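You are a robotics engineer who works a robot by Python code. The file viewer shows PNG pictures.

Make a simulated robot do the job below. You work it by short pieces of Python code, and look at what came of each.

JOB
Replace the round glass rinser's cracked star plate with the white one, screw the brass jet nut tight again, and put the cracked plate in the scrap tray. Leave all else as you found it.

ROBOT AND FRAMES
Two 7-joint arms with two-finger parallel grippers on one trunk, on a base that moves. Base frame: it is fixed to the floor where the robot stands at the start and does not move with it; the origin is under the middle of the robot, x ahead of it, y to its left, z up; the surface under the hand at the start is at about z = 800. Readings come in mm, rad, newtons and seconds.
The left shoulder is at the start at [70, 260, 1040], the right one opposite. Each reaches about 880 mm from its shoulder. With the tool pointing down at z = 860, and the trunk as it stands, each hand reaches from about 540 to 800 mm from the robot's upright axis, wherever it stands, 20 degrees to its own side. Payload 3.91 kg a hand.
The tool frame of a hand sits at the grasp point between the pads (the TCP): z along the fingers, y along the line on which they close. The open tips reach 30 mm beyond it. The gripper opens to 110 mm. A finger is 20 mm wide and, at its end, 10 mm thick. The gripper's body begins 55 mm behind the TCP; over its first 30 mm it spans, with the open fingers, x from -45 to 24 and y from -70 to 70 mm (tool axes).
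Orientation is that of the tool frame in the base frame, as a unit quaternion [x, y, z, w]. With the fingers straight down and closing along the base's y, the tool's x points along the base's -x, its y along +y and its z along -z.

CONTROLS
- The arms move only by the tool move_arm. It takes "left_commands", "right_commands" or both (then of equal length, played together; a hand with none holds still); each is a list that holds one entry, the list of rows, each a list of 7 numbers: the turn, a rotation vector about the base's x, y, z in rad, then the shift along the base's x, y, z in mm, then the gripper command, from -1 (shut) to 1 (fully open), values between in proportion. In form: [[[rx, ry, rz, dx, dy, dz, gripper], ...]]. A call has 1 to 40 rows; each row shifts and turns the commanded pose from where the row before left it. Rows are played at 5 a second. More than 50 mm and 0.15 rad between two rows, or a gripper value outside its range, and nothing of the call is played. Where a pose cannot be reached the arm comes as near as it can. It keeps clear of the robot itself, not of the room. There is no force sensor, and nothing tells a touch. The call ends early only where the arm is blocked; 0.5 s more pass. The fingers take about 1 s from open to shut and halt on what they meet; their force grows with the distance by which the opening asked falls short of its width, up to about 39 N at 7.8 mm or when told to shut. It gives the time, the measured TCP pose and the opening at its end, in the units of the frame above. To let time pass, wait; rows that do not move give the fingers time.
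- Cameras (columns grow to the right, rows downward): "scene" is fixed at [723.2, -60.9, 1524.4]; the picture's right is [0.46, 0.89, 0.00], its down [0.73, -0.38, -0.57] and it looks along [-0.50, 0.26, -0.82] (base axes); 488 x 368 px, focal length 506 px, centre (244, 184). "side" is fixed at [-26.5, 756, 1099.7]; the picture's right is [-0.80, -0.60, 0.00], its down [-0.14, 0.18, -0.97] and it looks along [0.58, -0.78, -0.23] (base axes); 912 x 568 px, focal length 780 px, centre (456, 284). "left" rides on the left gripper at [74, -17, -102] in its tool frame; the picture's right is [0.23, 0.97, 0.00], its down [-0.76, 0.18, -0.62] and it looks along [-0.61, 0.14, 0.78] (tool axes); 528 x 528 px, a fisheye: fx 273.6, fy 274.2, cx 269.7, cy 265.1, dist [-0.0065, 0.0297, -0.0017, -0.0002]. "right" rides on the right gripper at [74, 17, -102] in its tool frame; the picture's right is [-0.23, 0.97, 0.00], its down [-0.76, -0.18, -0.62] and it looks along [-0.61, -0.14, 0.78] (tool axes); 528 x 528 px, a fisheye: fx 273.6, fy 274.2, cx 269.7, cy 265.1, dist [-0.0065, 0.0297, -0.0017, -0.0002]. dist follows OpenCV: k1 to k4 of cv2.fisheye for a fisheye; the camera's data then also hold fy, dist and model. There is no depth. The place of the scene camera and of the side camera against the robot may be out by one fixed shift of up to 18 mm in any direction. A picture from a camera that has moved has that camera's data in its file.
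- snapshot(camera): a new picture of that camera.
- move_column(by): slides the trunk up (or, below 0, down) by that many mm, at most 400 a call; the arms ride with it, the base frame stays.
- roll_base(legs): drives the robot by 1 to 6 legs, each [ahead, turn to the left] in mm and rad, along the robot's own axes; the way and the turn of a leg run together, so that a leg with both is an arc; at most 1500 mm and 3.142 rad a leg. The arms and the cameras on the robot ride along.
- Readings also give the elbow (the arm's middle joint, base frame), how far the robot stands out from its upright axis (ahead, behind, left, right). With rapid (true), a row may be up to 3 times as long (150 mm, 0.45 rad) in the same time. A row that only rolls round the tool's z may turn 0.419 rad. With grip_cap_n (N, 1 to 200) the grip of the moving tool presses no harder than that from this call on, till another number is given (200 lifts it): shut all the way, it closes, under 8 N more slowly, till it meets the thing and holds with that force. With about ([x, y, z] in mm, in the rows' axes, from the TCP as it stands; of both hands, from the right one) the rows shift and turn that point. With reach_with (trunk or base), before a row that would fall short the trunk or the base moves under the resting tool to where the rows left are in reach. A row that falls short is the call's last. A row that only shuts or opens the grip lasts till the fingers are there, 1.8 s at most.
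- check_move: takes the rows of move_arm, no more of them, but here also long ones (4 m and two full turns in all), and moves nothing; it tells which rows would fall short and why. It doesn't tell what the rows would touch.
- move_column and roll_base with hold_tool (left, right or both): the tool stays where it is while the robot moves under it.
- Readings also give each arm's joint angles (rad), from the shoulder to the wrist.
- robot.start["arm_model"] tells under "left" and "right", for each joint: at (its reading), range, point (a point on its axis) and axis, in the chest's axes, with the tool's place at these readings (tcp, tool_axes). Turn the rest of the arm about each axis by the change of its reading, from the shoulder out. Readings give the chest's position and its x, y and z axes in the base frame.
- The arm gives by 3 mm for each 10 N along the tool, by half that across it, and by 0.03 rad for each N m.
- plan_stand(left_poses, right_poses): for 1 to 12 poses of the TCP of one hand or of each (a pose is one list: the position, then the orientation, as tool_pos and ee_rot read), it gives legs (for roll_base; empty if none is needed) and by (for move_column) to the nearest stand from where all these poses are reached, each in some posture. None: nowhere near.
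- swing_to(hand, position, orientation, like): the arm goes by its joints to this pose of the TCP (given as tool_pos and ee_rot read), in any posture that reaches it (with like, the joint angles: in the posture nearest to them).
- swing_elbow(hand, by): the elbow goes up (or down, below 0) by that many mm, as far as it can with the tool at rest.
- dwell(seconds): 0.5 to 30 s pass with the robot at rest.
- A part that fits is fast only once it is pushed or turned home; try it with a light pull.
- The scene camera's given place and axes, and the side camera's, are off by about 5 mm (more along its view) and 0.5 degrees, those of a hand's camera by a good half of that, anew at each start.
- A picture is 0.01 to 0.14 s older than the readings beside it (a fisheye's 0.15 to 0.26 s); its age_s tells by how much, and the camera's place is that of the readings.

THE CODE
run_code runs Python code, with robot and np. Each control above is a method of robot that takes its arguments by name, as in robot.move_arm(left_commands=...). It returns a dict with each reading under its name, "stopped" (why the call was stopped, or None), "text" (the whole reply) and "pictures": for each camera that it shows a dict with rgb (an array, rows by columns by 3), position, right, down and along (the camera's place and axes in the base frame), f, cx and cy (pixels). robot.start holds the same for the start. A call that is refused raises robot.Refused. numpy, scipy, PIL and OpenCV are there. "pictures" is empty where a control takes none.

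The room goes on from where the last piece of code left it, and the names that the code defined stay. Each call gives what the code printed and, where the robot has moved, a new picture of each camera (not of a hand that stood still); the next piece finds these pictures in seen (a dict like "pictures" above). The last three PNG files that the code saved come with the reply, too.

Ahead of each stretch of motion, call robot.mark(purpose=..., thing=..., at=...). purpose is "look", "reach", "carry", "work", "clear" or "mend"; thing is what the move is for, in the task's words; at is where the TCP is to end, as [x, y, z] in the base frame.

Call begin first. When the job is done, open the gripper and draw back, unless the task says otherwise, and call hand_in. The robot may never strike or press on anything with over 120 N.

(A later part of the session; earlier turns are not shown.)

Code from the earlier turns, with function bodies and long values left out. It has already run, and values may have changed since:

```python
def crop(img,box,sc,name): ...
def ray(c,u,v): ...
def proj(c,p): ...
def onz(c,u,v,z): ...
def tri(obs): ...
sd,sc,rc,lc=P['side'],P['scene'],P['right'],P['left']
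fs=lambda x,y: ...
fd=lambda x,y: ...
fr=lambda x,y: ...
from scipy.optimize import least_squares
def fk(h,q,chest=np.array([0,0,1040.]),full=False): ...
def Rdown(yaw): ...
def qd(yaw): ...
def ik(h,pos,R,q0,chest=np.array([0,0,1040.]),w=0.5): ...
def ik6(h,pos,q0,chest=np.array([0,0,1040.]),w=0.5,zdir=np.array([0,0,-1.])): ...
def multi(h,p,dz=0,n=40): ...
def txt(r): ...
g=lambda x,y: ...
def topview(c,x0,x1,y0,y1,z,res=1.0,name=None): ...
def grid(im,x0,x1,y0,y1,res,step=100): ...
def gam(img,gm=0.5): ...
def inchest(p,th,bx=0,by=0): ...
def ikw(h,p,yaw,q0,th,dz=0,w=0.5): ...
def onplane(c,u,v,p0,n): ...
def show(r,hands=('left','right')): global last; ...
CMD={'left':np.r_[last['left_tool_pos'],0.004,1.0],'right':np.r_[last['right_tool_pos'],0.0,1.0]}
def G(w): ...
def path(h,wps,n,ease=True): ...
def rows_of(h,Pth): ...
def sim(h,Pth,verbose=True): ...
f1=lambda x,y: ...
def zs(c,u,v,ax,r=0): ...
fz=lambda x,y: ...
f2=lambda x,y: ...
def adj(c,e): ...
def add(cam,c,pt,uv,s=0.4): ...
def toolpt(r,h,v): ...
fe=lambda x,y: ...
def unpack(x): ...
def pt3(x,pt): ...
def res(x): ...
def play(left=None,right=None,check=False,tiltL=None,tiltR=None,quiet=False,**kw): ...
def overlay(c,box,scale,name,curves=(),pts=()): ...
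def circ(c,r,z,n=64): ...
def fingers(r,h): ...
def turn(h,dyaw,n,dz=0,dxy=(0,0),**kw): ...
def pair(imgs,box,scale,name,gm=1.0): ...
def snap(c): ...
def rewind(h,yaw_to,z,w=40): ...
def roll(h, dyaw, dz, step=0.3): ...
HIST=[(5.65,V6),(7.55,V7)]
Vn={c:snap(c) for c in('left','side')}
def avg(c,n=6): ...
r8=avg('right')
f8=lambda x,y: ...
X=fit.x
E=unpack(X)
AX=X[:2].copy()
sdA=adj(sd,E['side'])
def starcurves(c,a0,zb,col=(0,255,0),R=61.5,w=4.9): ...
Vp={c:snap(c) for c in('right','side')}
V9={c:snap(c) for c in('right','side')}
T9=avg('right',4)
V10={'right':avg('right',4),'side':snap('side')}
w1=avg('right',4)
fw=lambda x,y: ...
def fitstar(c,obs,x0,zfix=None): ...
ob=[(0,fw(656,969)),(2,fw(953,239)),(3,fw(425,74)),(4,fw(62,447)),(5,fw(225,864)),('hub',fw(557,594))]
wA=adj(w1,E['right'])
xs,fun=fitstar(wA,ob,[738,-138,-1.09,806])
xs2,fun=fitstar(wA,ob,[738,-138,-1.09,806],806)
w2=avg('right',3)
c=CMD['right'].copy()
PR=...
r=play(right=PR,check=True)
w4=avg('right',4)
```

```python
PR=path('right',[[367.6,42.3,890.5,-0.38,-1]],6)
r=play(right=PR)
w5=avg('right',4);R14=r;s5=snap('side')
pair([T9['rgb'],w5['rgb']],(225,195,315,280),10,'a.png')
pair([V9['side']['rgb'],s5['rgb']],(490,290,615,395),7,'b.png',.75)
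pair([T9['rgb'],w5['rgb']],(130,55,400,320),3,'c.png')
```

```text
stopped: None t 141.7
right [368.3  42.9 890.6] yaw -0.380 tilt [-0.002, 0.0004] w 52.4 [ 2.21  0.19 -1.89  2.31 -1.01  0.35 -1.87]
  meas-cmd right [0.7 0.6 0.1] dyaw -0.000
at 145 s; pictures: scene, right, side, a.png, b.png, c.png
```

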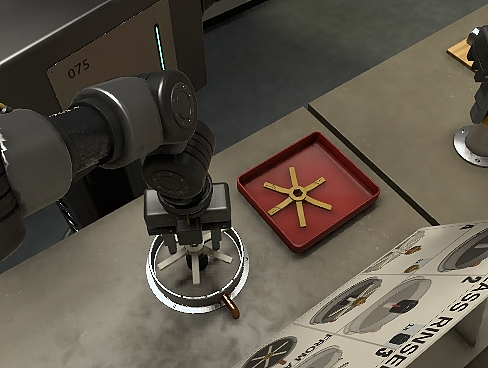

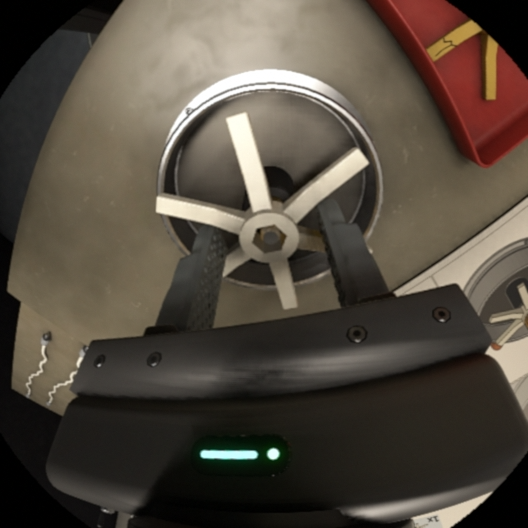

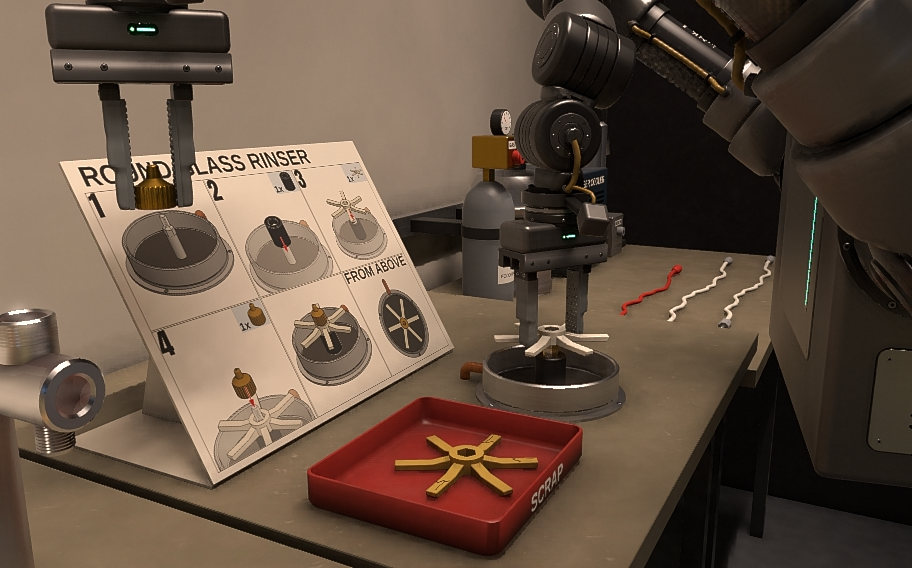

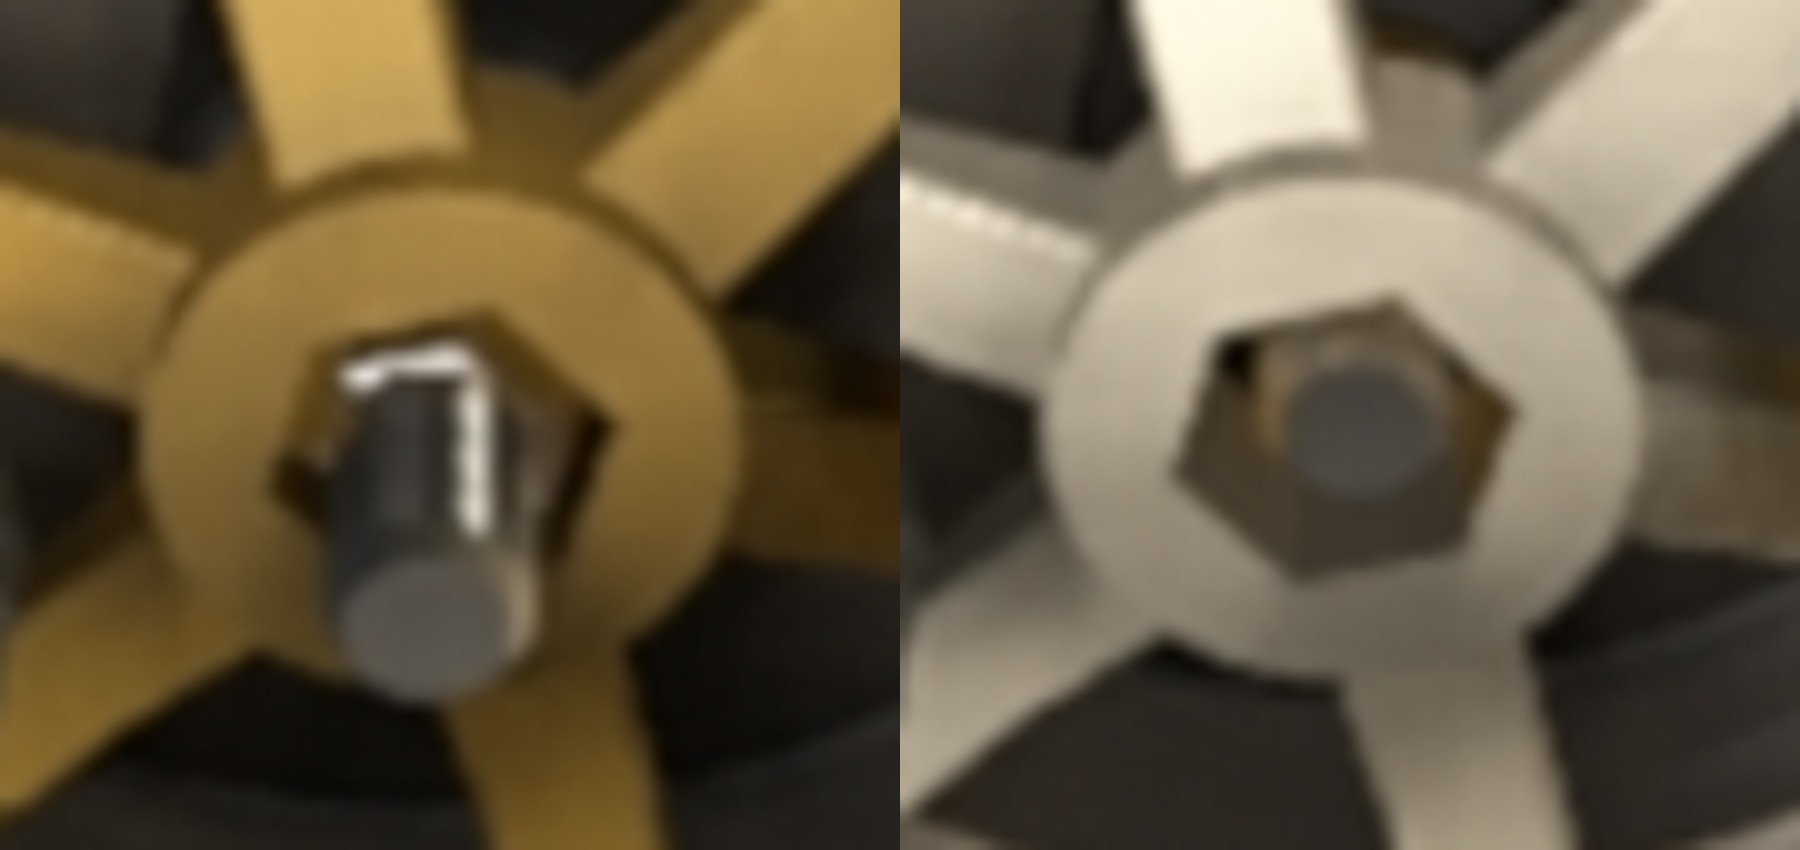

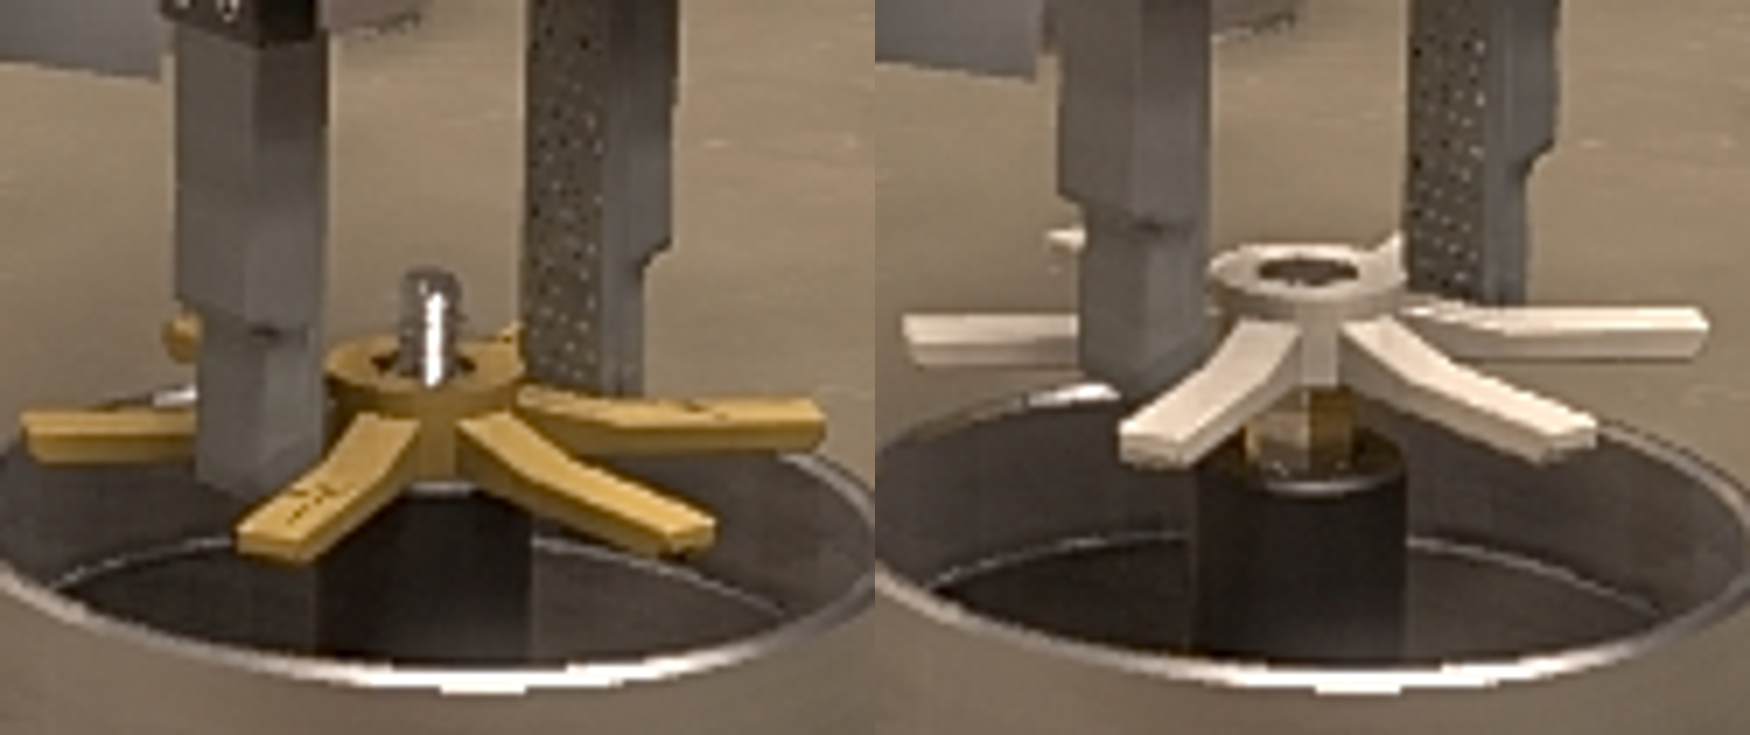

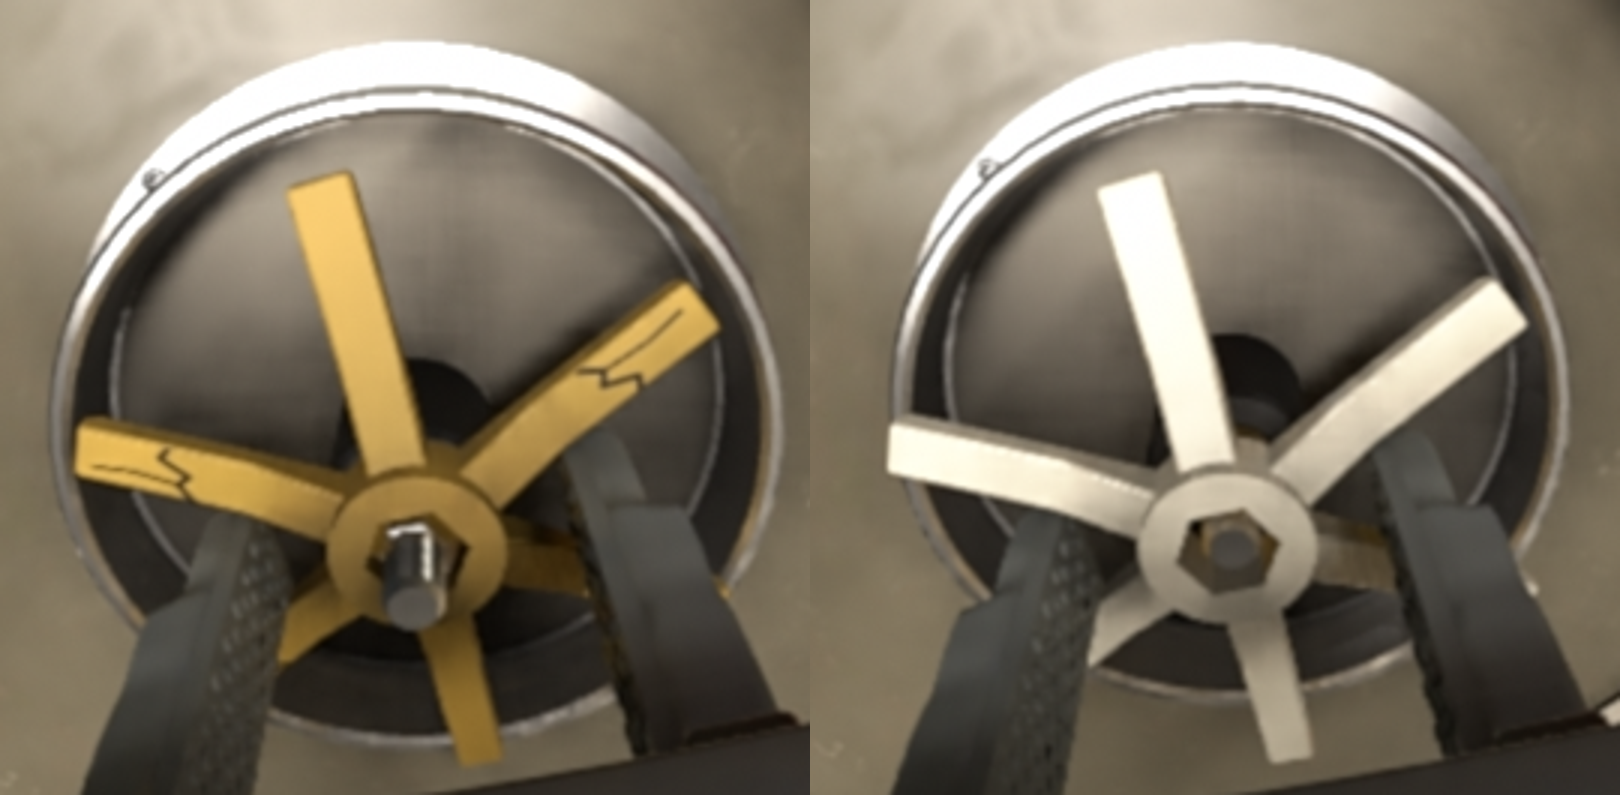

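```python
c=CMD['right']
PR=np.array([[368.0,42.9,z,-0.38,-1] for z in (890,888.5,886.5,884,881,878,876,874.8)])
r=play(right=PR)
w6=avg('right',3);s6=snap('side')
pair([T9['rgb'],w6['rgb']],(225,195,315,280),10,'a.png')
pair([V9['side']['rgb'],s6['rgb']],(490,290,615,395),7,'b.png',.75)
pair([T9['rgb'],w6['rgb']],(130,55,400,320),3,'c.png')
```

```text
stopped: None t 148.6
right [368.8  44.1 875.9] yaw -0.380 tilt [0.0, 0.0] w 52.4 [ 2.18  0.18 -1.9   2.31 -1.01  0.31 -1.87]
  meas-cmd right [0.8 1.2 1.1] dyaw -0.000
at 151 s; pictures: scene, right, side, a.png, b.png, c.png
```

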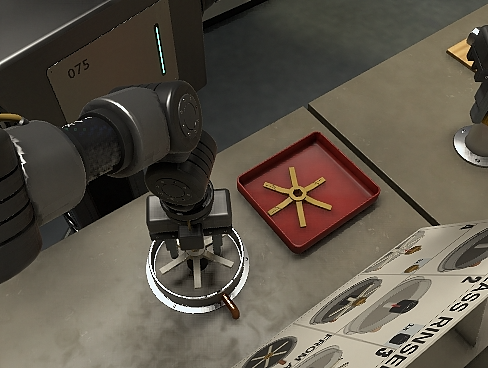

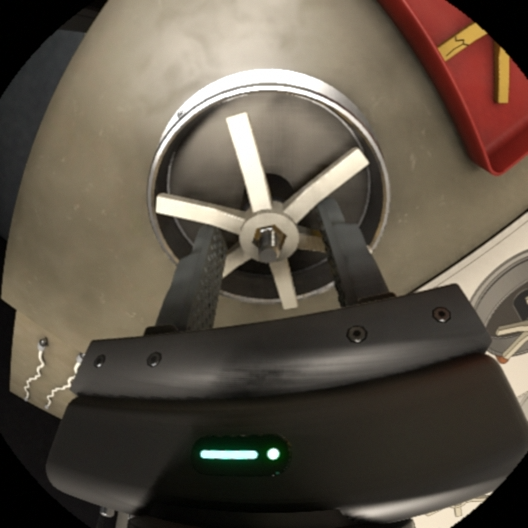

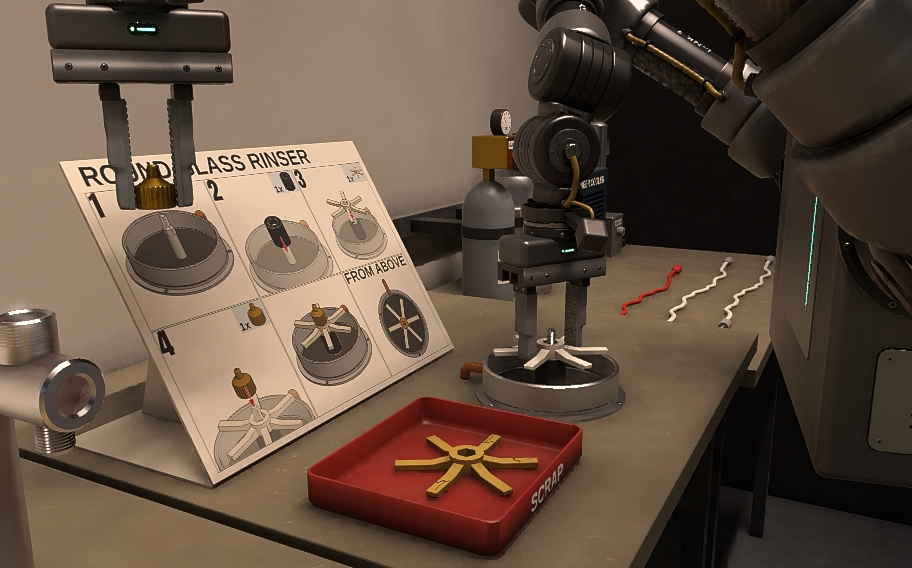

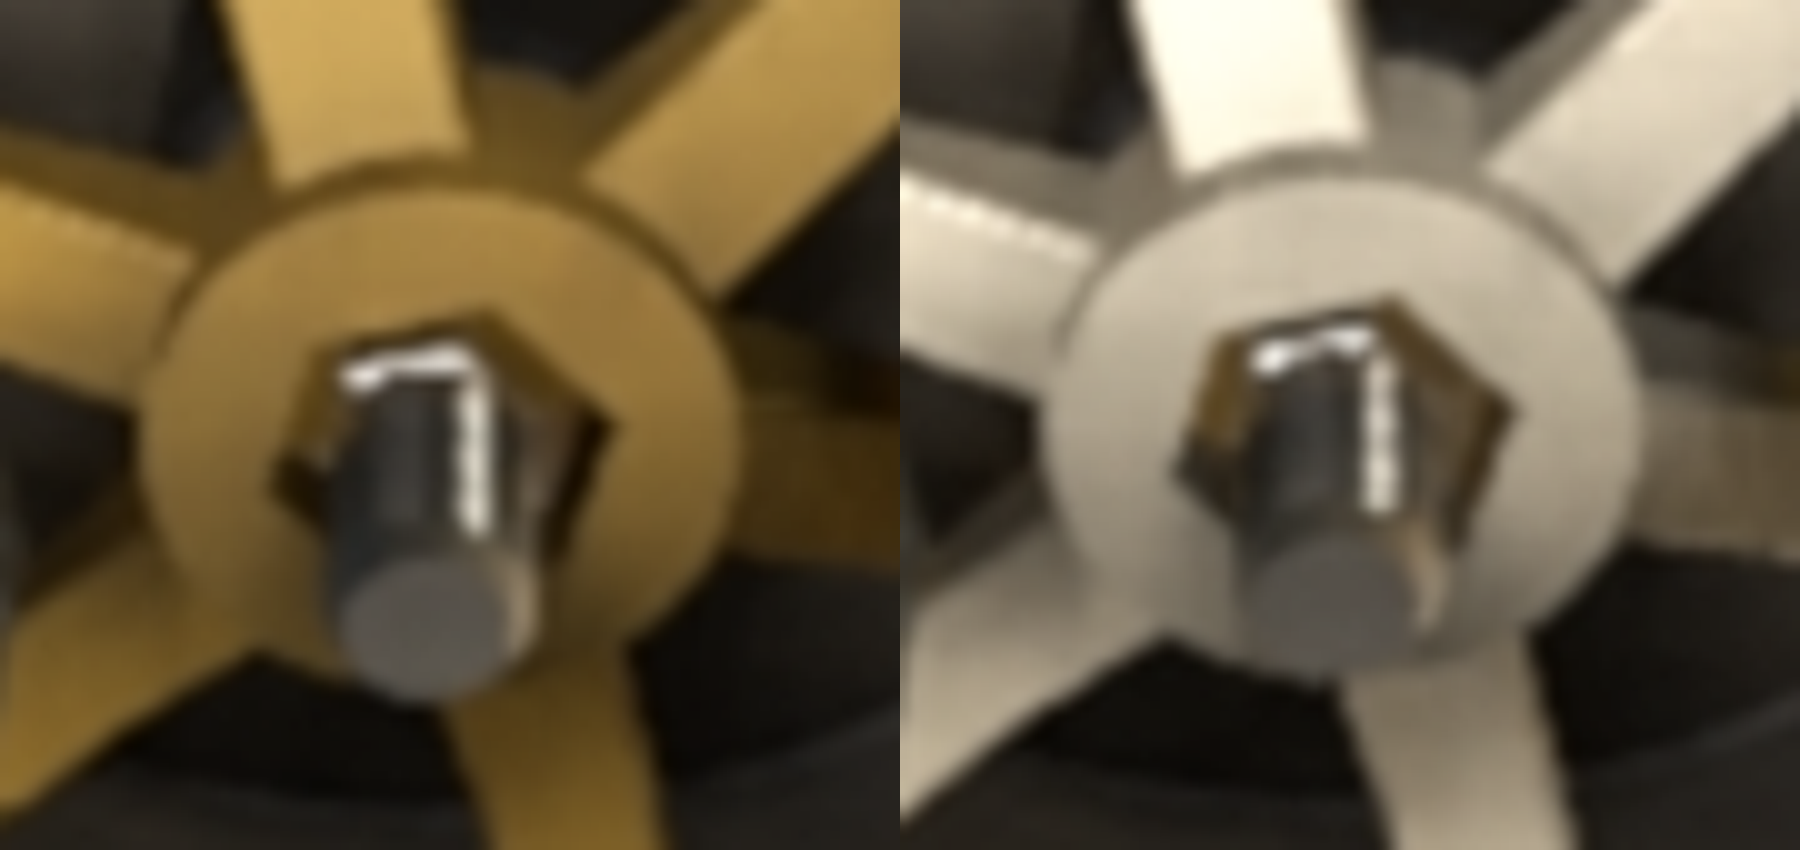

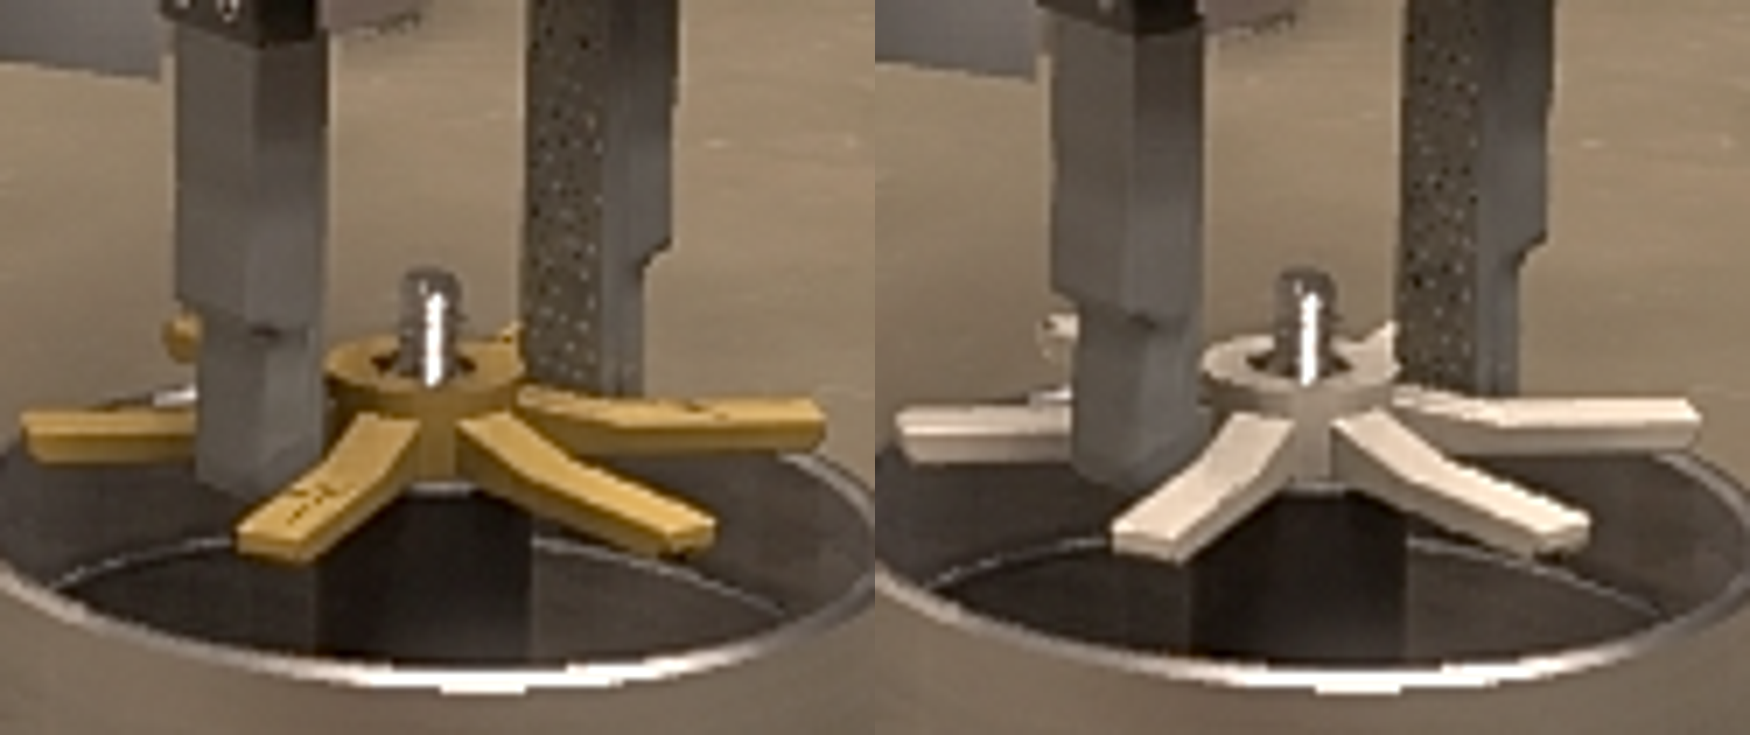

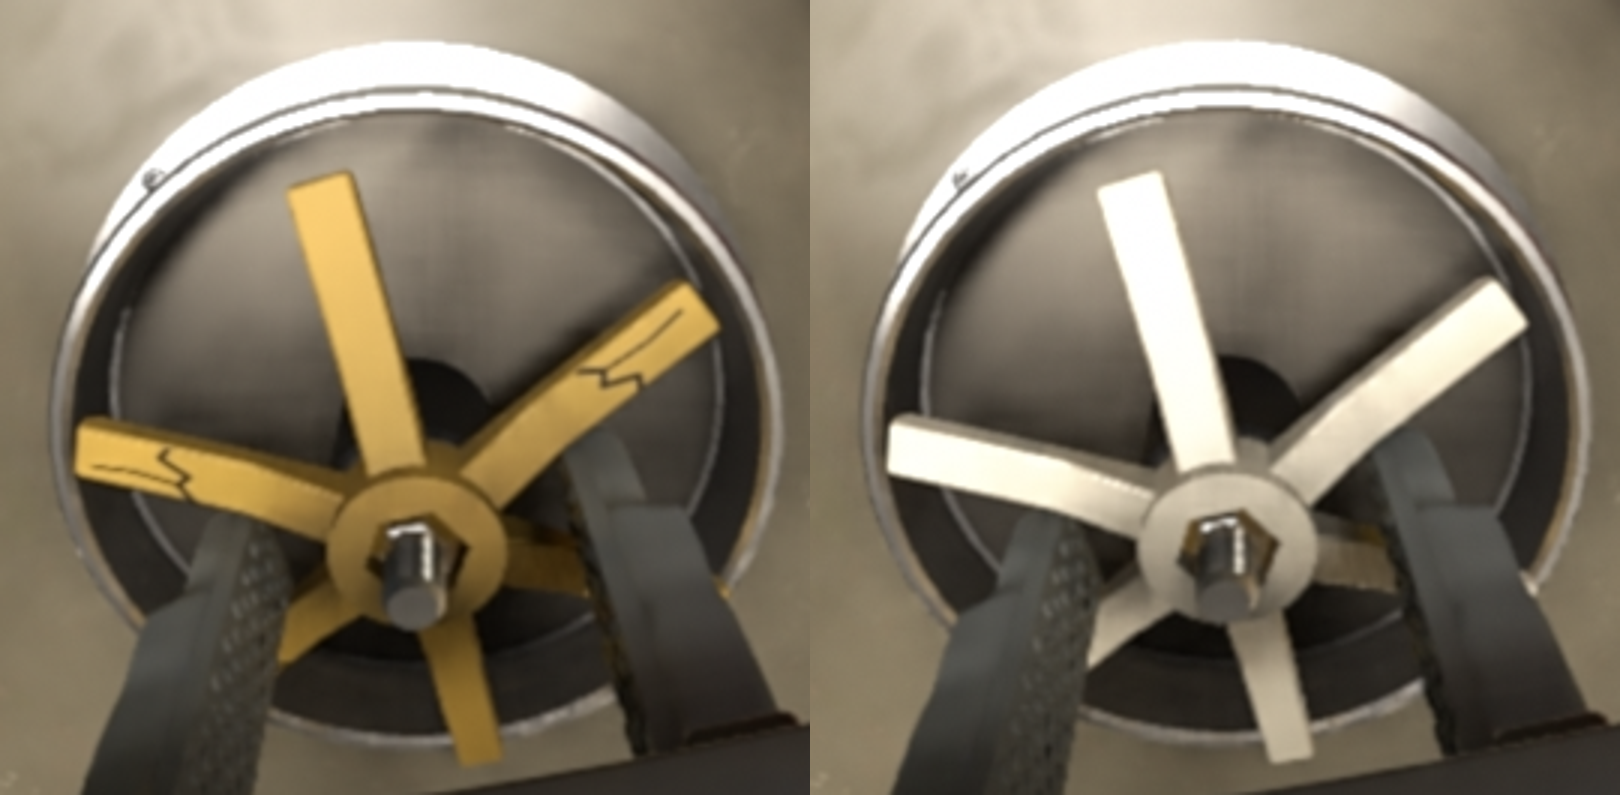

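```python
robot.mark(purpose='clear',thing='white star plate',at=[440,-215,1000])
c=CMD['right'].copy();c[2]=875.4;c[4]=G(70)
c0=CMD['right'].copy();c0[4]=G(70)
r=play(right=np.vstack([c0,c,c+[0,0,10,0,0],c+[0,0,25,0,0],c+[0,0,40,0,0]]))
s7=snap('side')
robot.mark(purpose='carry',thing='brass jet nut',at=[368,44,896])
PRr=path('right',[[385,-20,970,-0.38,G(76)],[440,-215,1000,-0.38,G(85)]],11)
PR=np.vstack([PRr,np.repeat(PRr[-1:],7,0)])
PL=path('left',[[385,130,1010,-0.5,-1],[368.8,45.5,940,-0.5,-1],[368.6,44.3,909,-0.5,-1]],18)
print('min sep',np.linalg.norm((PL-PR)[:,:2],axis=1).min())
sim('left',PL);sim('right',PR)
r=play(PL,PR,check=True)
V12={'left':avg('left',3),'side':snap('side')};R15=r
pair([Vn['side']['rgb'],V12['side']['rgb']],(517,280,587,370),11,'a.png',.8)
pair([Vn['left']['rgb'],V12['left']['rgb']],(150,60,400,310),3,'b.png')
```

```text
stopped: None t 153.9
right [369.6  43.  916.7] yaw -0.380 tilt [0.0, 0.0] w 69.4 [ 2.26  0.22 -1.85  2.29 -1.03  0.43 -1.89]
  meas-cmd right [1.6 0.1 1.3] dyaw -0.000
min sep 268.95064603008484
sim left worst 0.0 end [ 2.21 -0.21 -1.77  1.84 -1.06  0.5   2.85]
sim right worst 0.0 end [ 2.66  0.95 -2.06  2.39 -1.46  0.72 -2.66]
stopped: None t 158.0
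left [368.1  44.  910.2] yaw -0.503 tilt [0.0024, 0.0014] w 26.8 [ 2.2  -0.21 -1.76  1.85 -1.07  0.5   2.85]
right [ 439.6 -215.4 1000. ] yaw -0.382 tilt [0.0031, 0.0055] w 84.4 [ 2.7   0.94 -2.12  2.39 -1.42  0.72 -2.66]
  meas-cmd left [-0.5 -0.3  1.2] dyaw -0.003
  meas-cmd right [-0.4 -0.4  0. ] dyaw -0.002
at 158 s; pictures: scene, right, left, side, a.png, b.png
```

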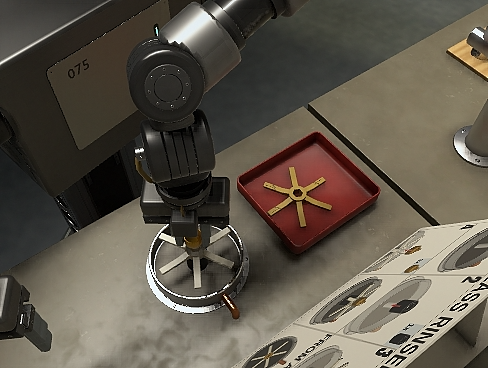

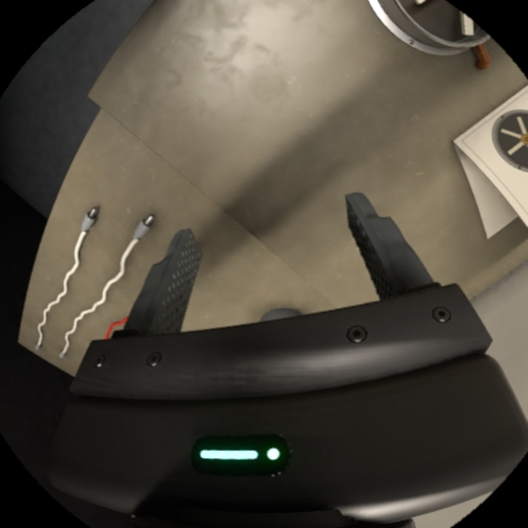

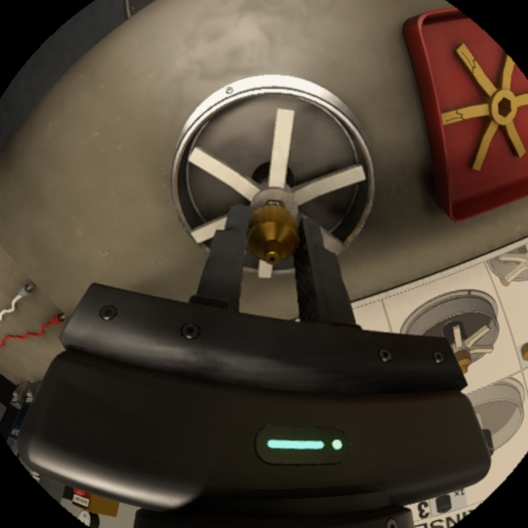

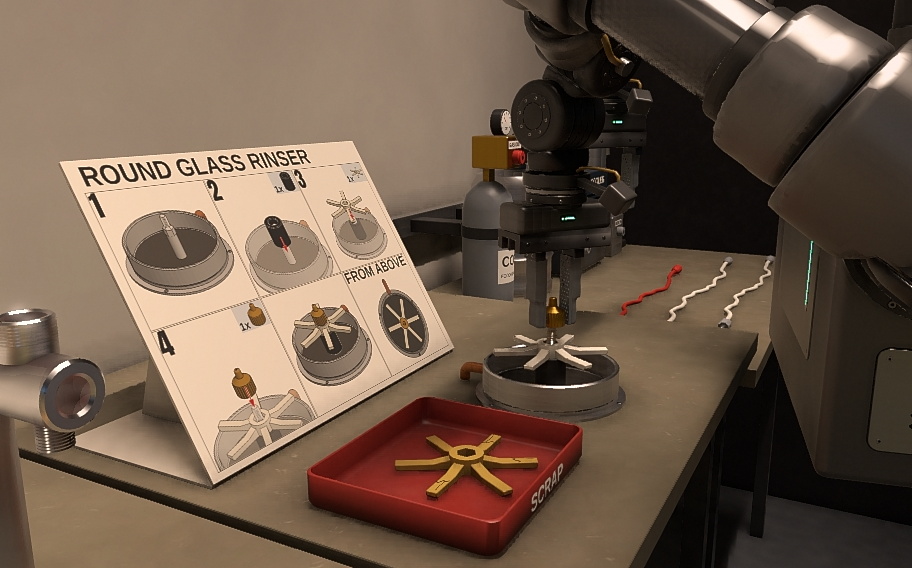

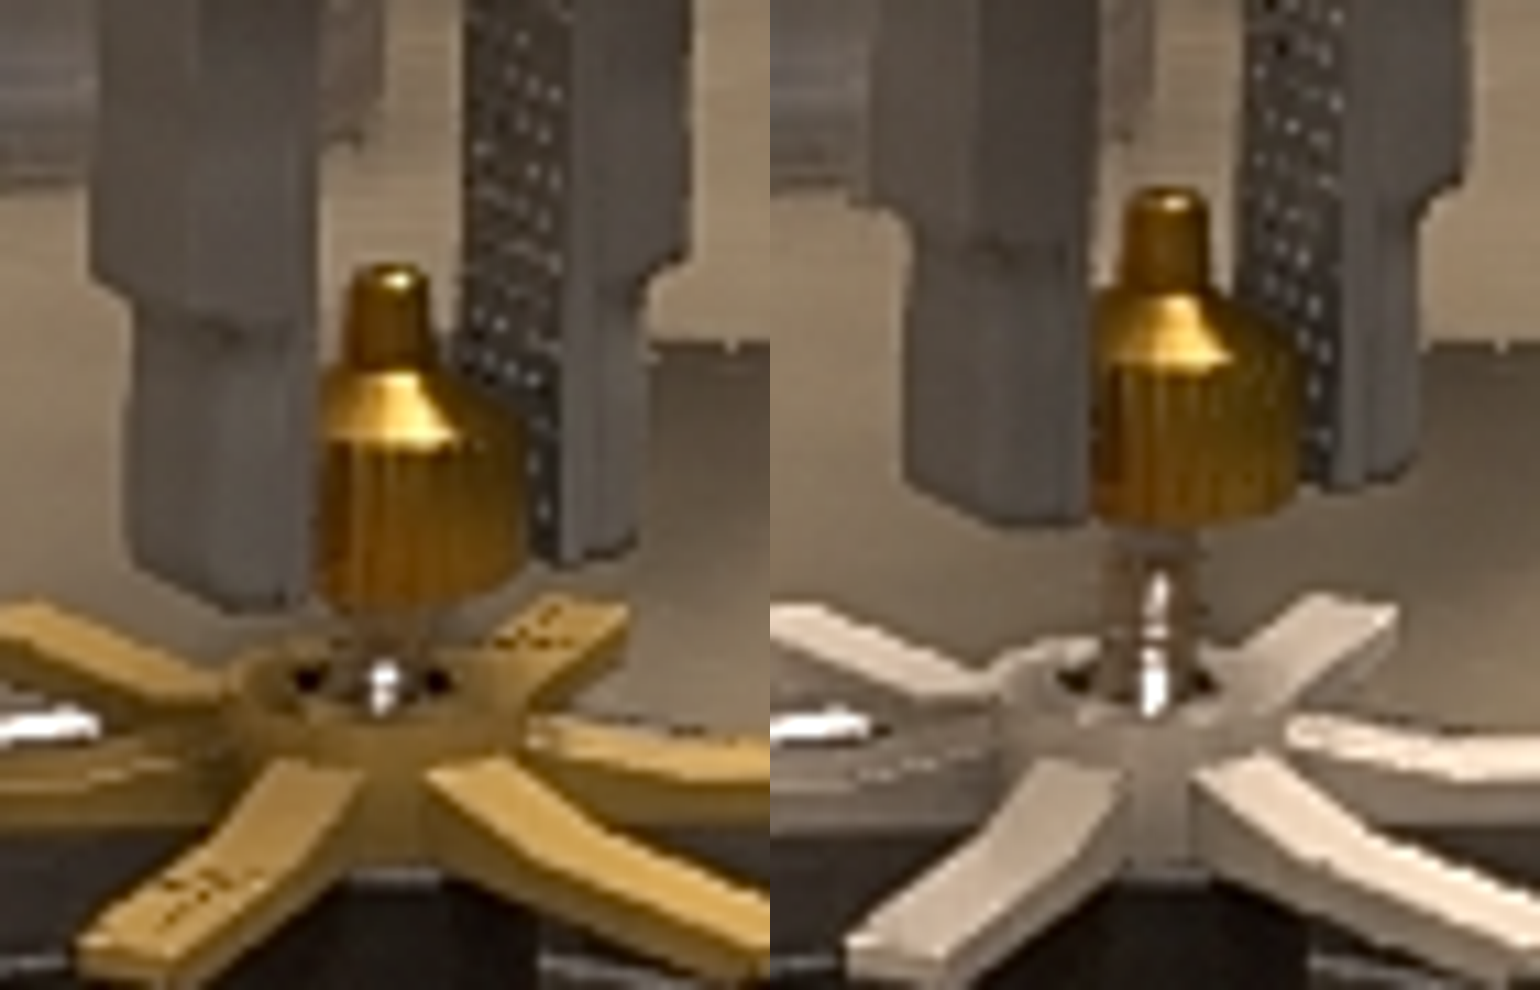

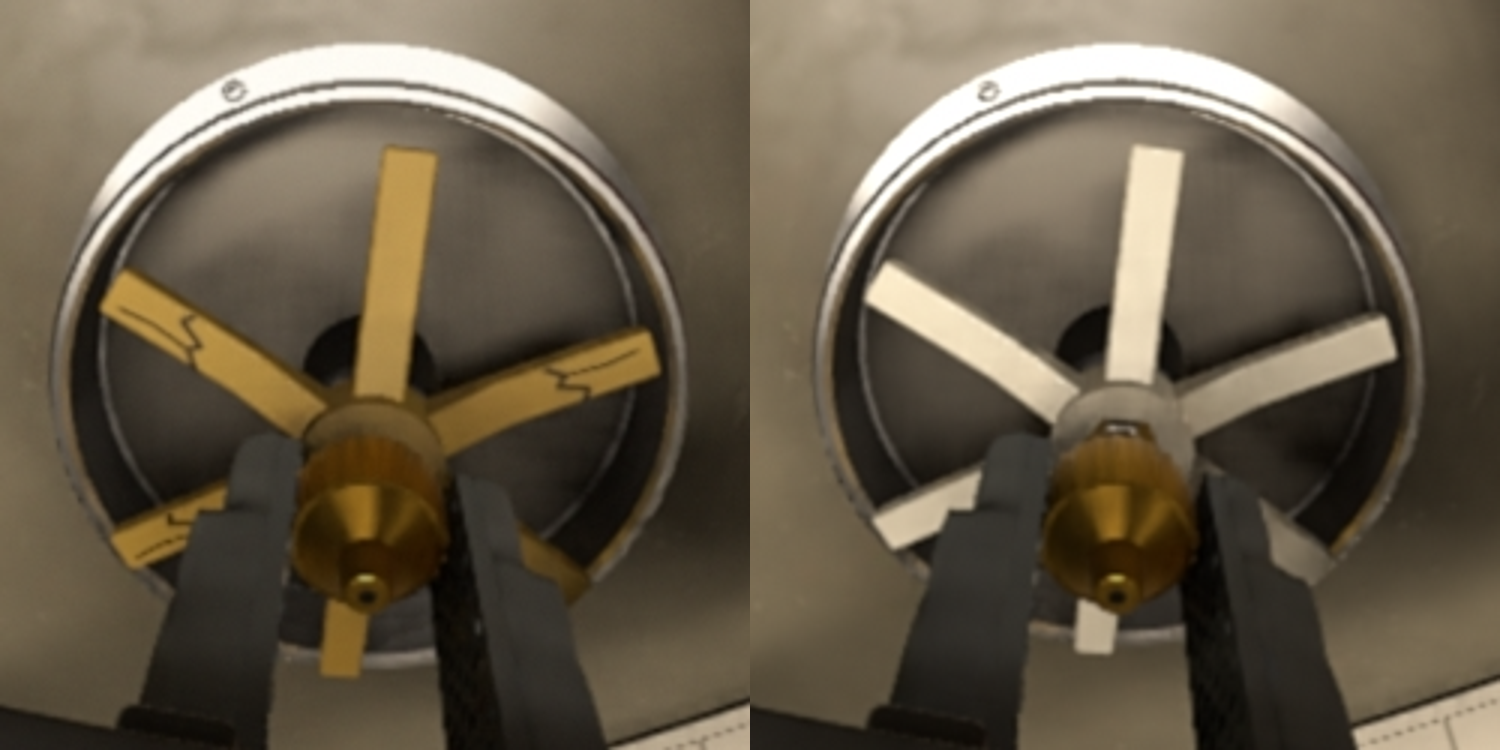

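```python
lA=adj(V12['left'],E['left'])
crop(V12['left']['rgb'],(180,95,380,290),6,'a.png')
tipS=(517+(1166-770)/11-.5,280+192/11-.5)
print('side tip',zs(sdA,*tipS,AX),'axis px',proj(sdA,[*AX,908]),tipS)
print('orig tip px',proj(sdA,[*AX,889.6]),(500+51.6-.5,270+45.8-.5))
sc12=avg('scene',3)
overlay(adj(sc12,E['scene']),(165,215,225,275),14,'b.png',[(circ(AX,13.7,894),(0,255,0)),(circ(AX,13.7,878.5),(0,255,0))],[([*AX,907.5],(255,0,0))])
```

```text
side tip [367.53  44.12 909.86] axis px [551.93 298.61] (552.5, 296.95454545454544)
orig tip px [551.41 315.07] (551.1, 315.3)
at 158 s; pictures: a.png, b.png
```

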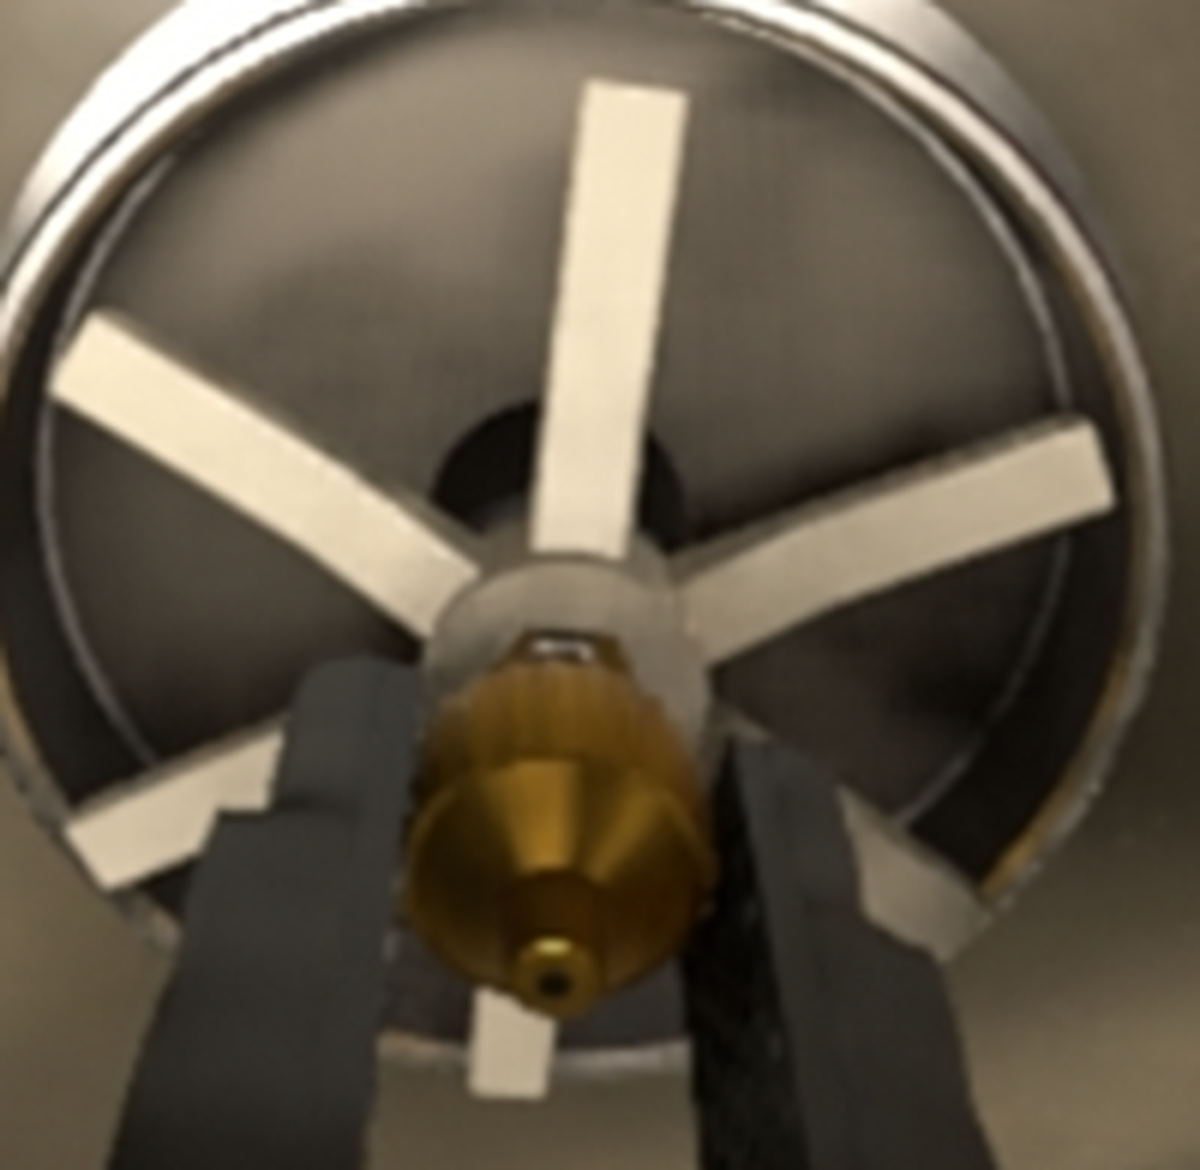

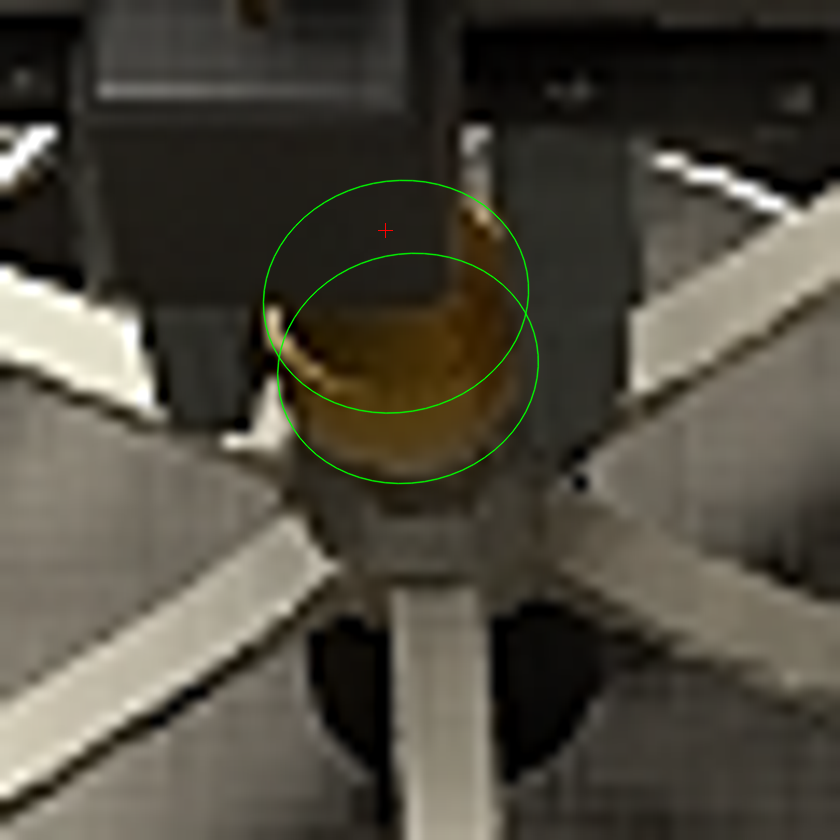

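```python
fa=lambda x,y:(180+x/6-.5,95+y/6-.5)
ob=[(0,fa(507,1098)),(1,fa(965,935)),(2,fa(1102,466)),(3,fa(637,86)),(4,fa(73,352)),(5,fa(86,860))]
xs,fun=fitstar(lA,ob,[368,44,-.38,851]);print(xs,np.degrees(xs[2]),fun.round(1))
ztip=xs[3]+(909.9-851.3)
pn=onz(lA,*fa(553,983),ztip);print('nut tip',pn,'offset',pn[:2]-xs[:2])
# check of the method on a state where the nut sat on its thread (same wrist angle)
hv=HIST[[round(h[0],2) for h in HIST].index(22.6)][1]['left']
crop(hv['rgb'],(165,95,385,300),6,'a.png')
```

```text
[368.64  43.15  -0.38 851.05] -21.771825486154448 [ 0.2 -0.8  0.2  0.7  0.1 -0.   0.   0.2 -0.6  0.1  0.2 -0.2]
nut tip [367.29  42.42 909.65] offset [-1.35 -0.73]
at 158 s; pictures: a.png
```

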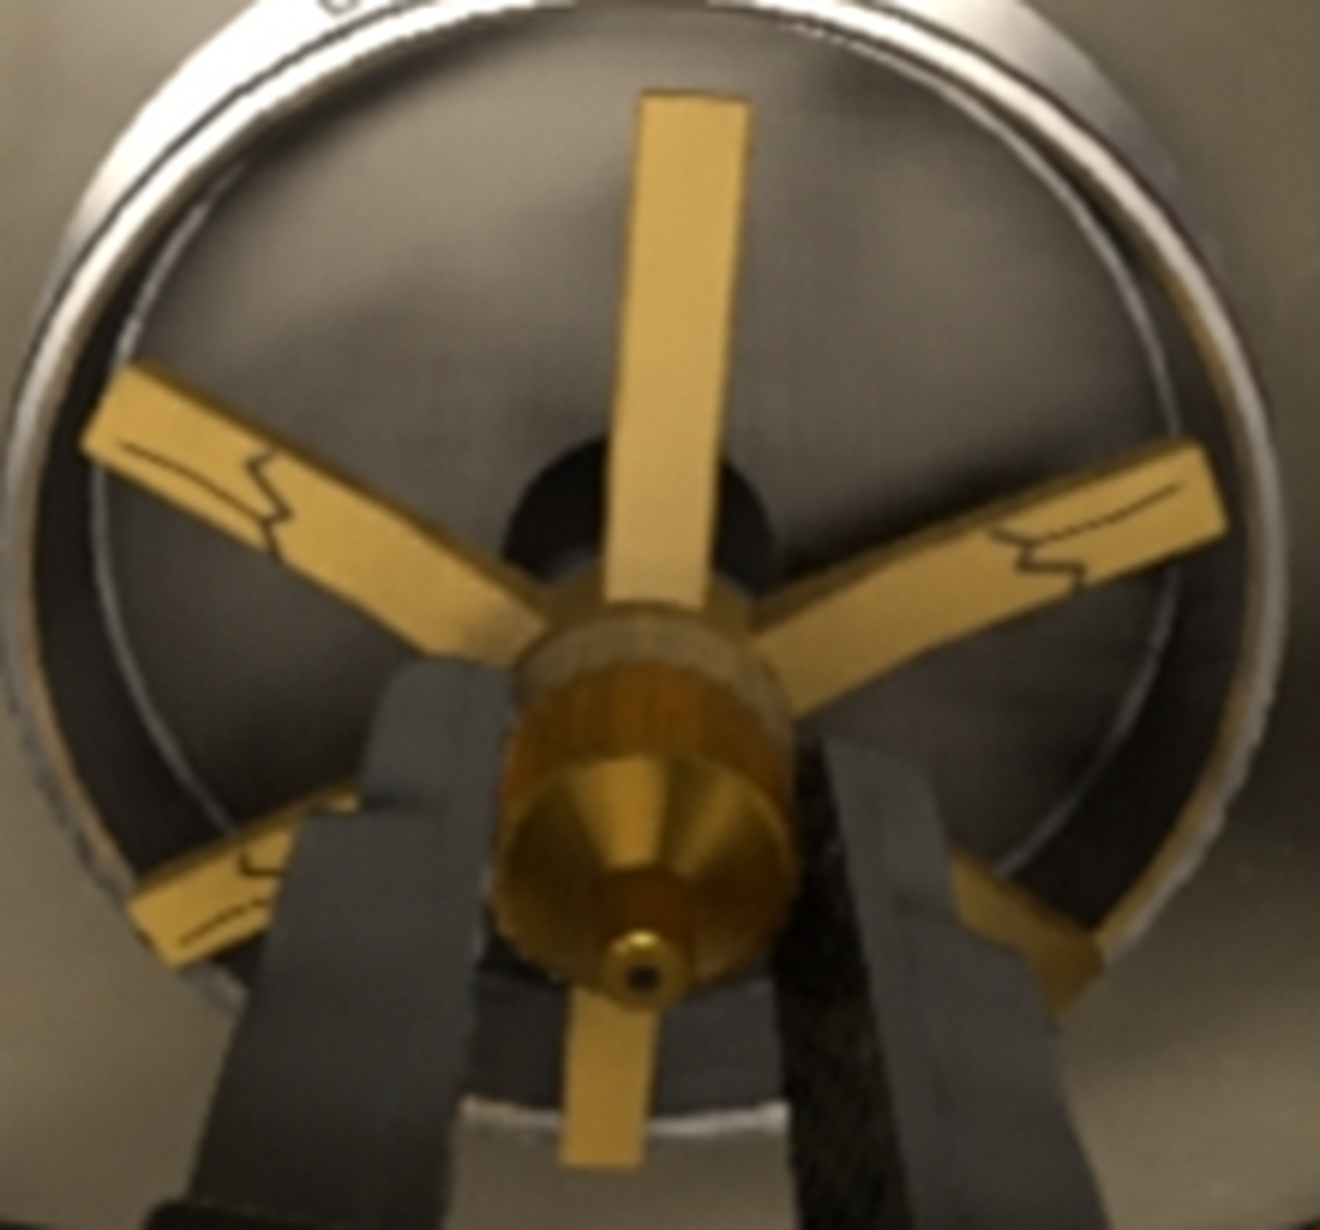

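```python
fb=lambda x,y:(165+x/6-.5,95+y/6-.5)
hA=adj(hv,E['left'])
ob=[(0,fb(601,1165)),(1,fb(1078,995)),(2,fb(1213,488)),(3,fb(696,98)),(4,fb(106,405)),(5,fb(150,938))]
x2,fun=fitstar(hA,ob,[368,44,-.38,851]);print(x2,np.degrees(x2[2]),fun.round(1))
pn2=onz(hA,*fb(643,976),x2[3]+(889.6+5.4-851.3));print(pn2,'offset',pn2[:2]-x2[:2])
```

```text
[367.26  43.61  -0.35 851.16] -19.812577154005037 [ 0.1 -0.1  0.3 -0.3  0.1  0.4  0.1  0.2 -0.6  0.2 -0.  -0.5]
[367.21  43.74 894.86] offset [-0.05  0.13]
at 158 s; pictures: none, as the robot has not moved
```

```python
PL=np.array([[369.7,44.95,z,-0.5,-1] for z in (908,906,903.5,901,898.5,896,894.5,893.5)])
r=play(PL)
V13={'left':avg('left',2),'side':snap('side')}
h22=HIST[[round(h[0],2) for h in HIST].index(22.6)][1]
pair([h22['side']['rgb'],V13['side']['rgb']],(522,295,582,370),12,'a.png',.8)
pair([V12['left']['rgb'],V13['left']['rgb']],(230,180,320,280),9,'b.png',.8)
```

```text
stopped: None t 159.8
left [367.9  45.2 896.2] yaw -0.503 tilt [0.0024, 0.0014] w 26.8 [ 2.17 -0.22 -1.77  1.85 -1.07  0.47  2.85]
  meas-cmd left [-1.8   0.25  2.7 ] dyaw -0.003
at 160 s; pictures: scene, left, side, a.png, b.png
```

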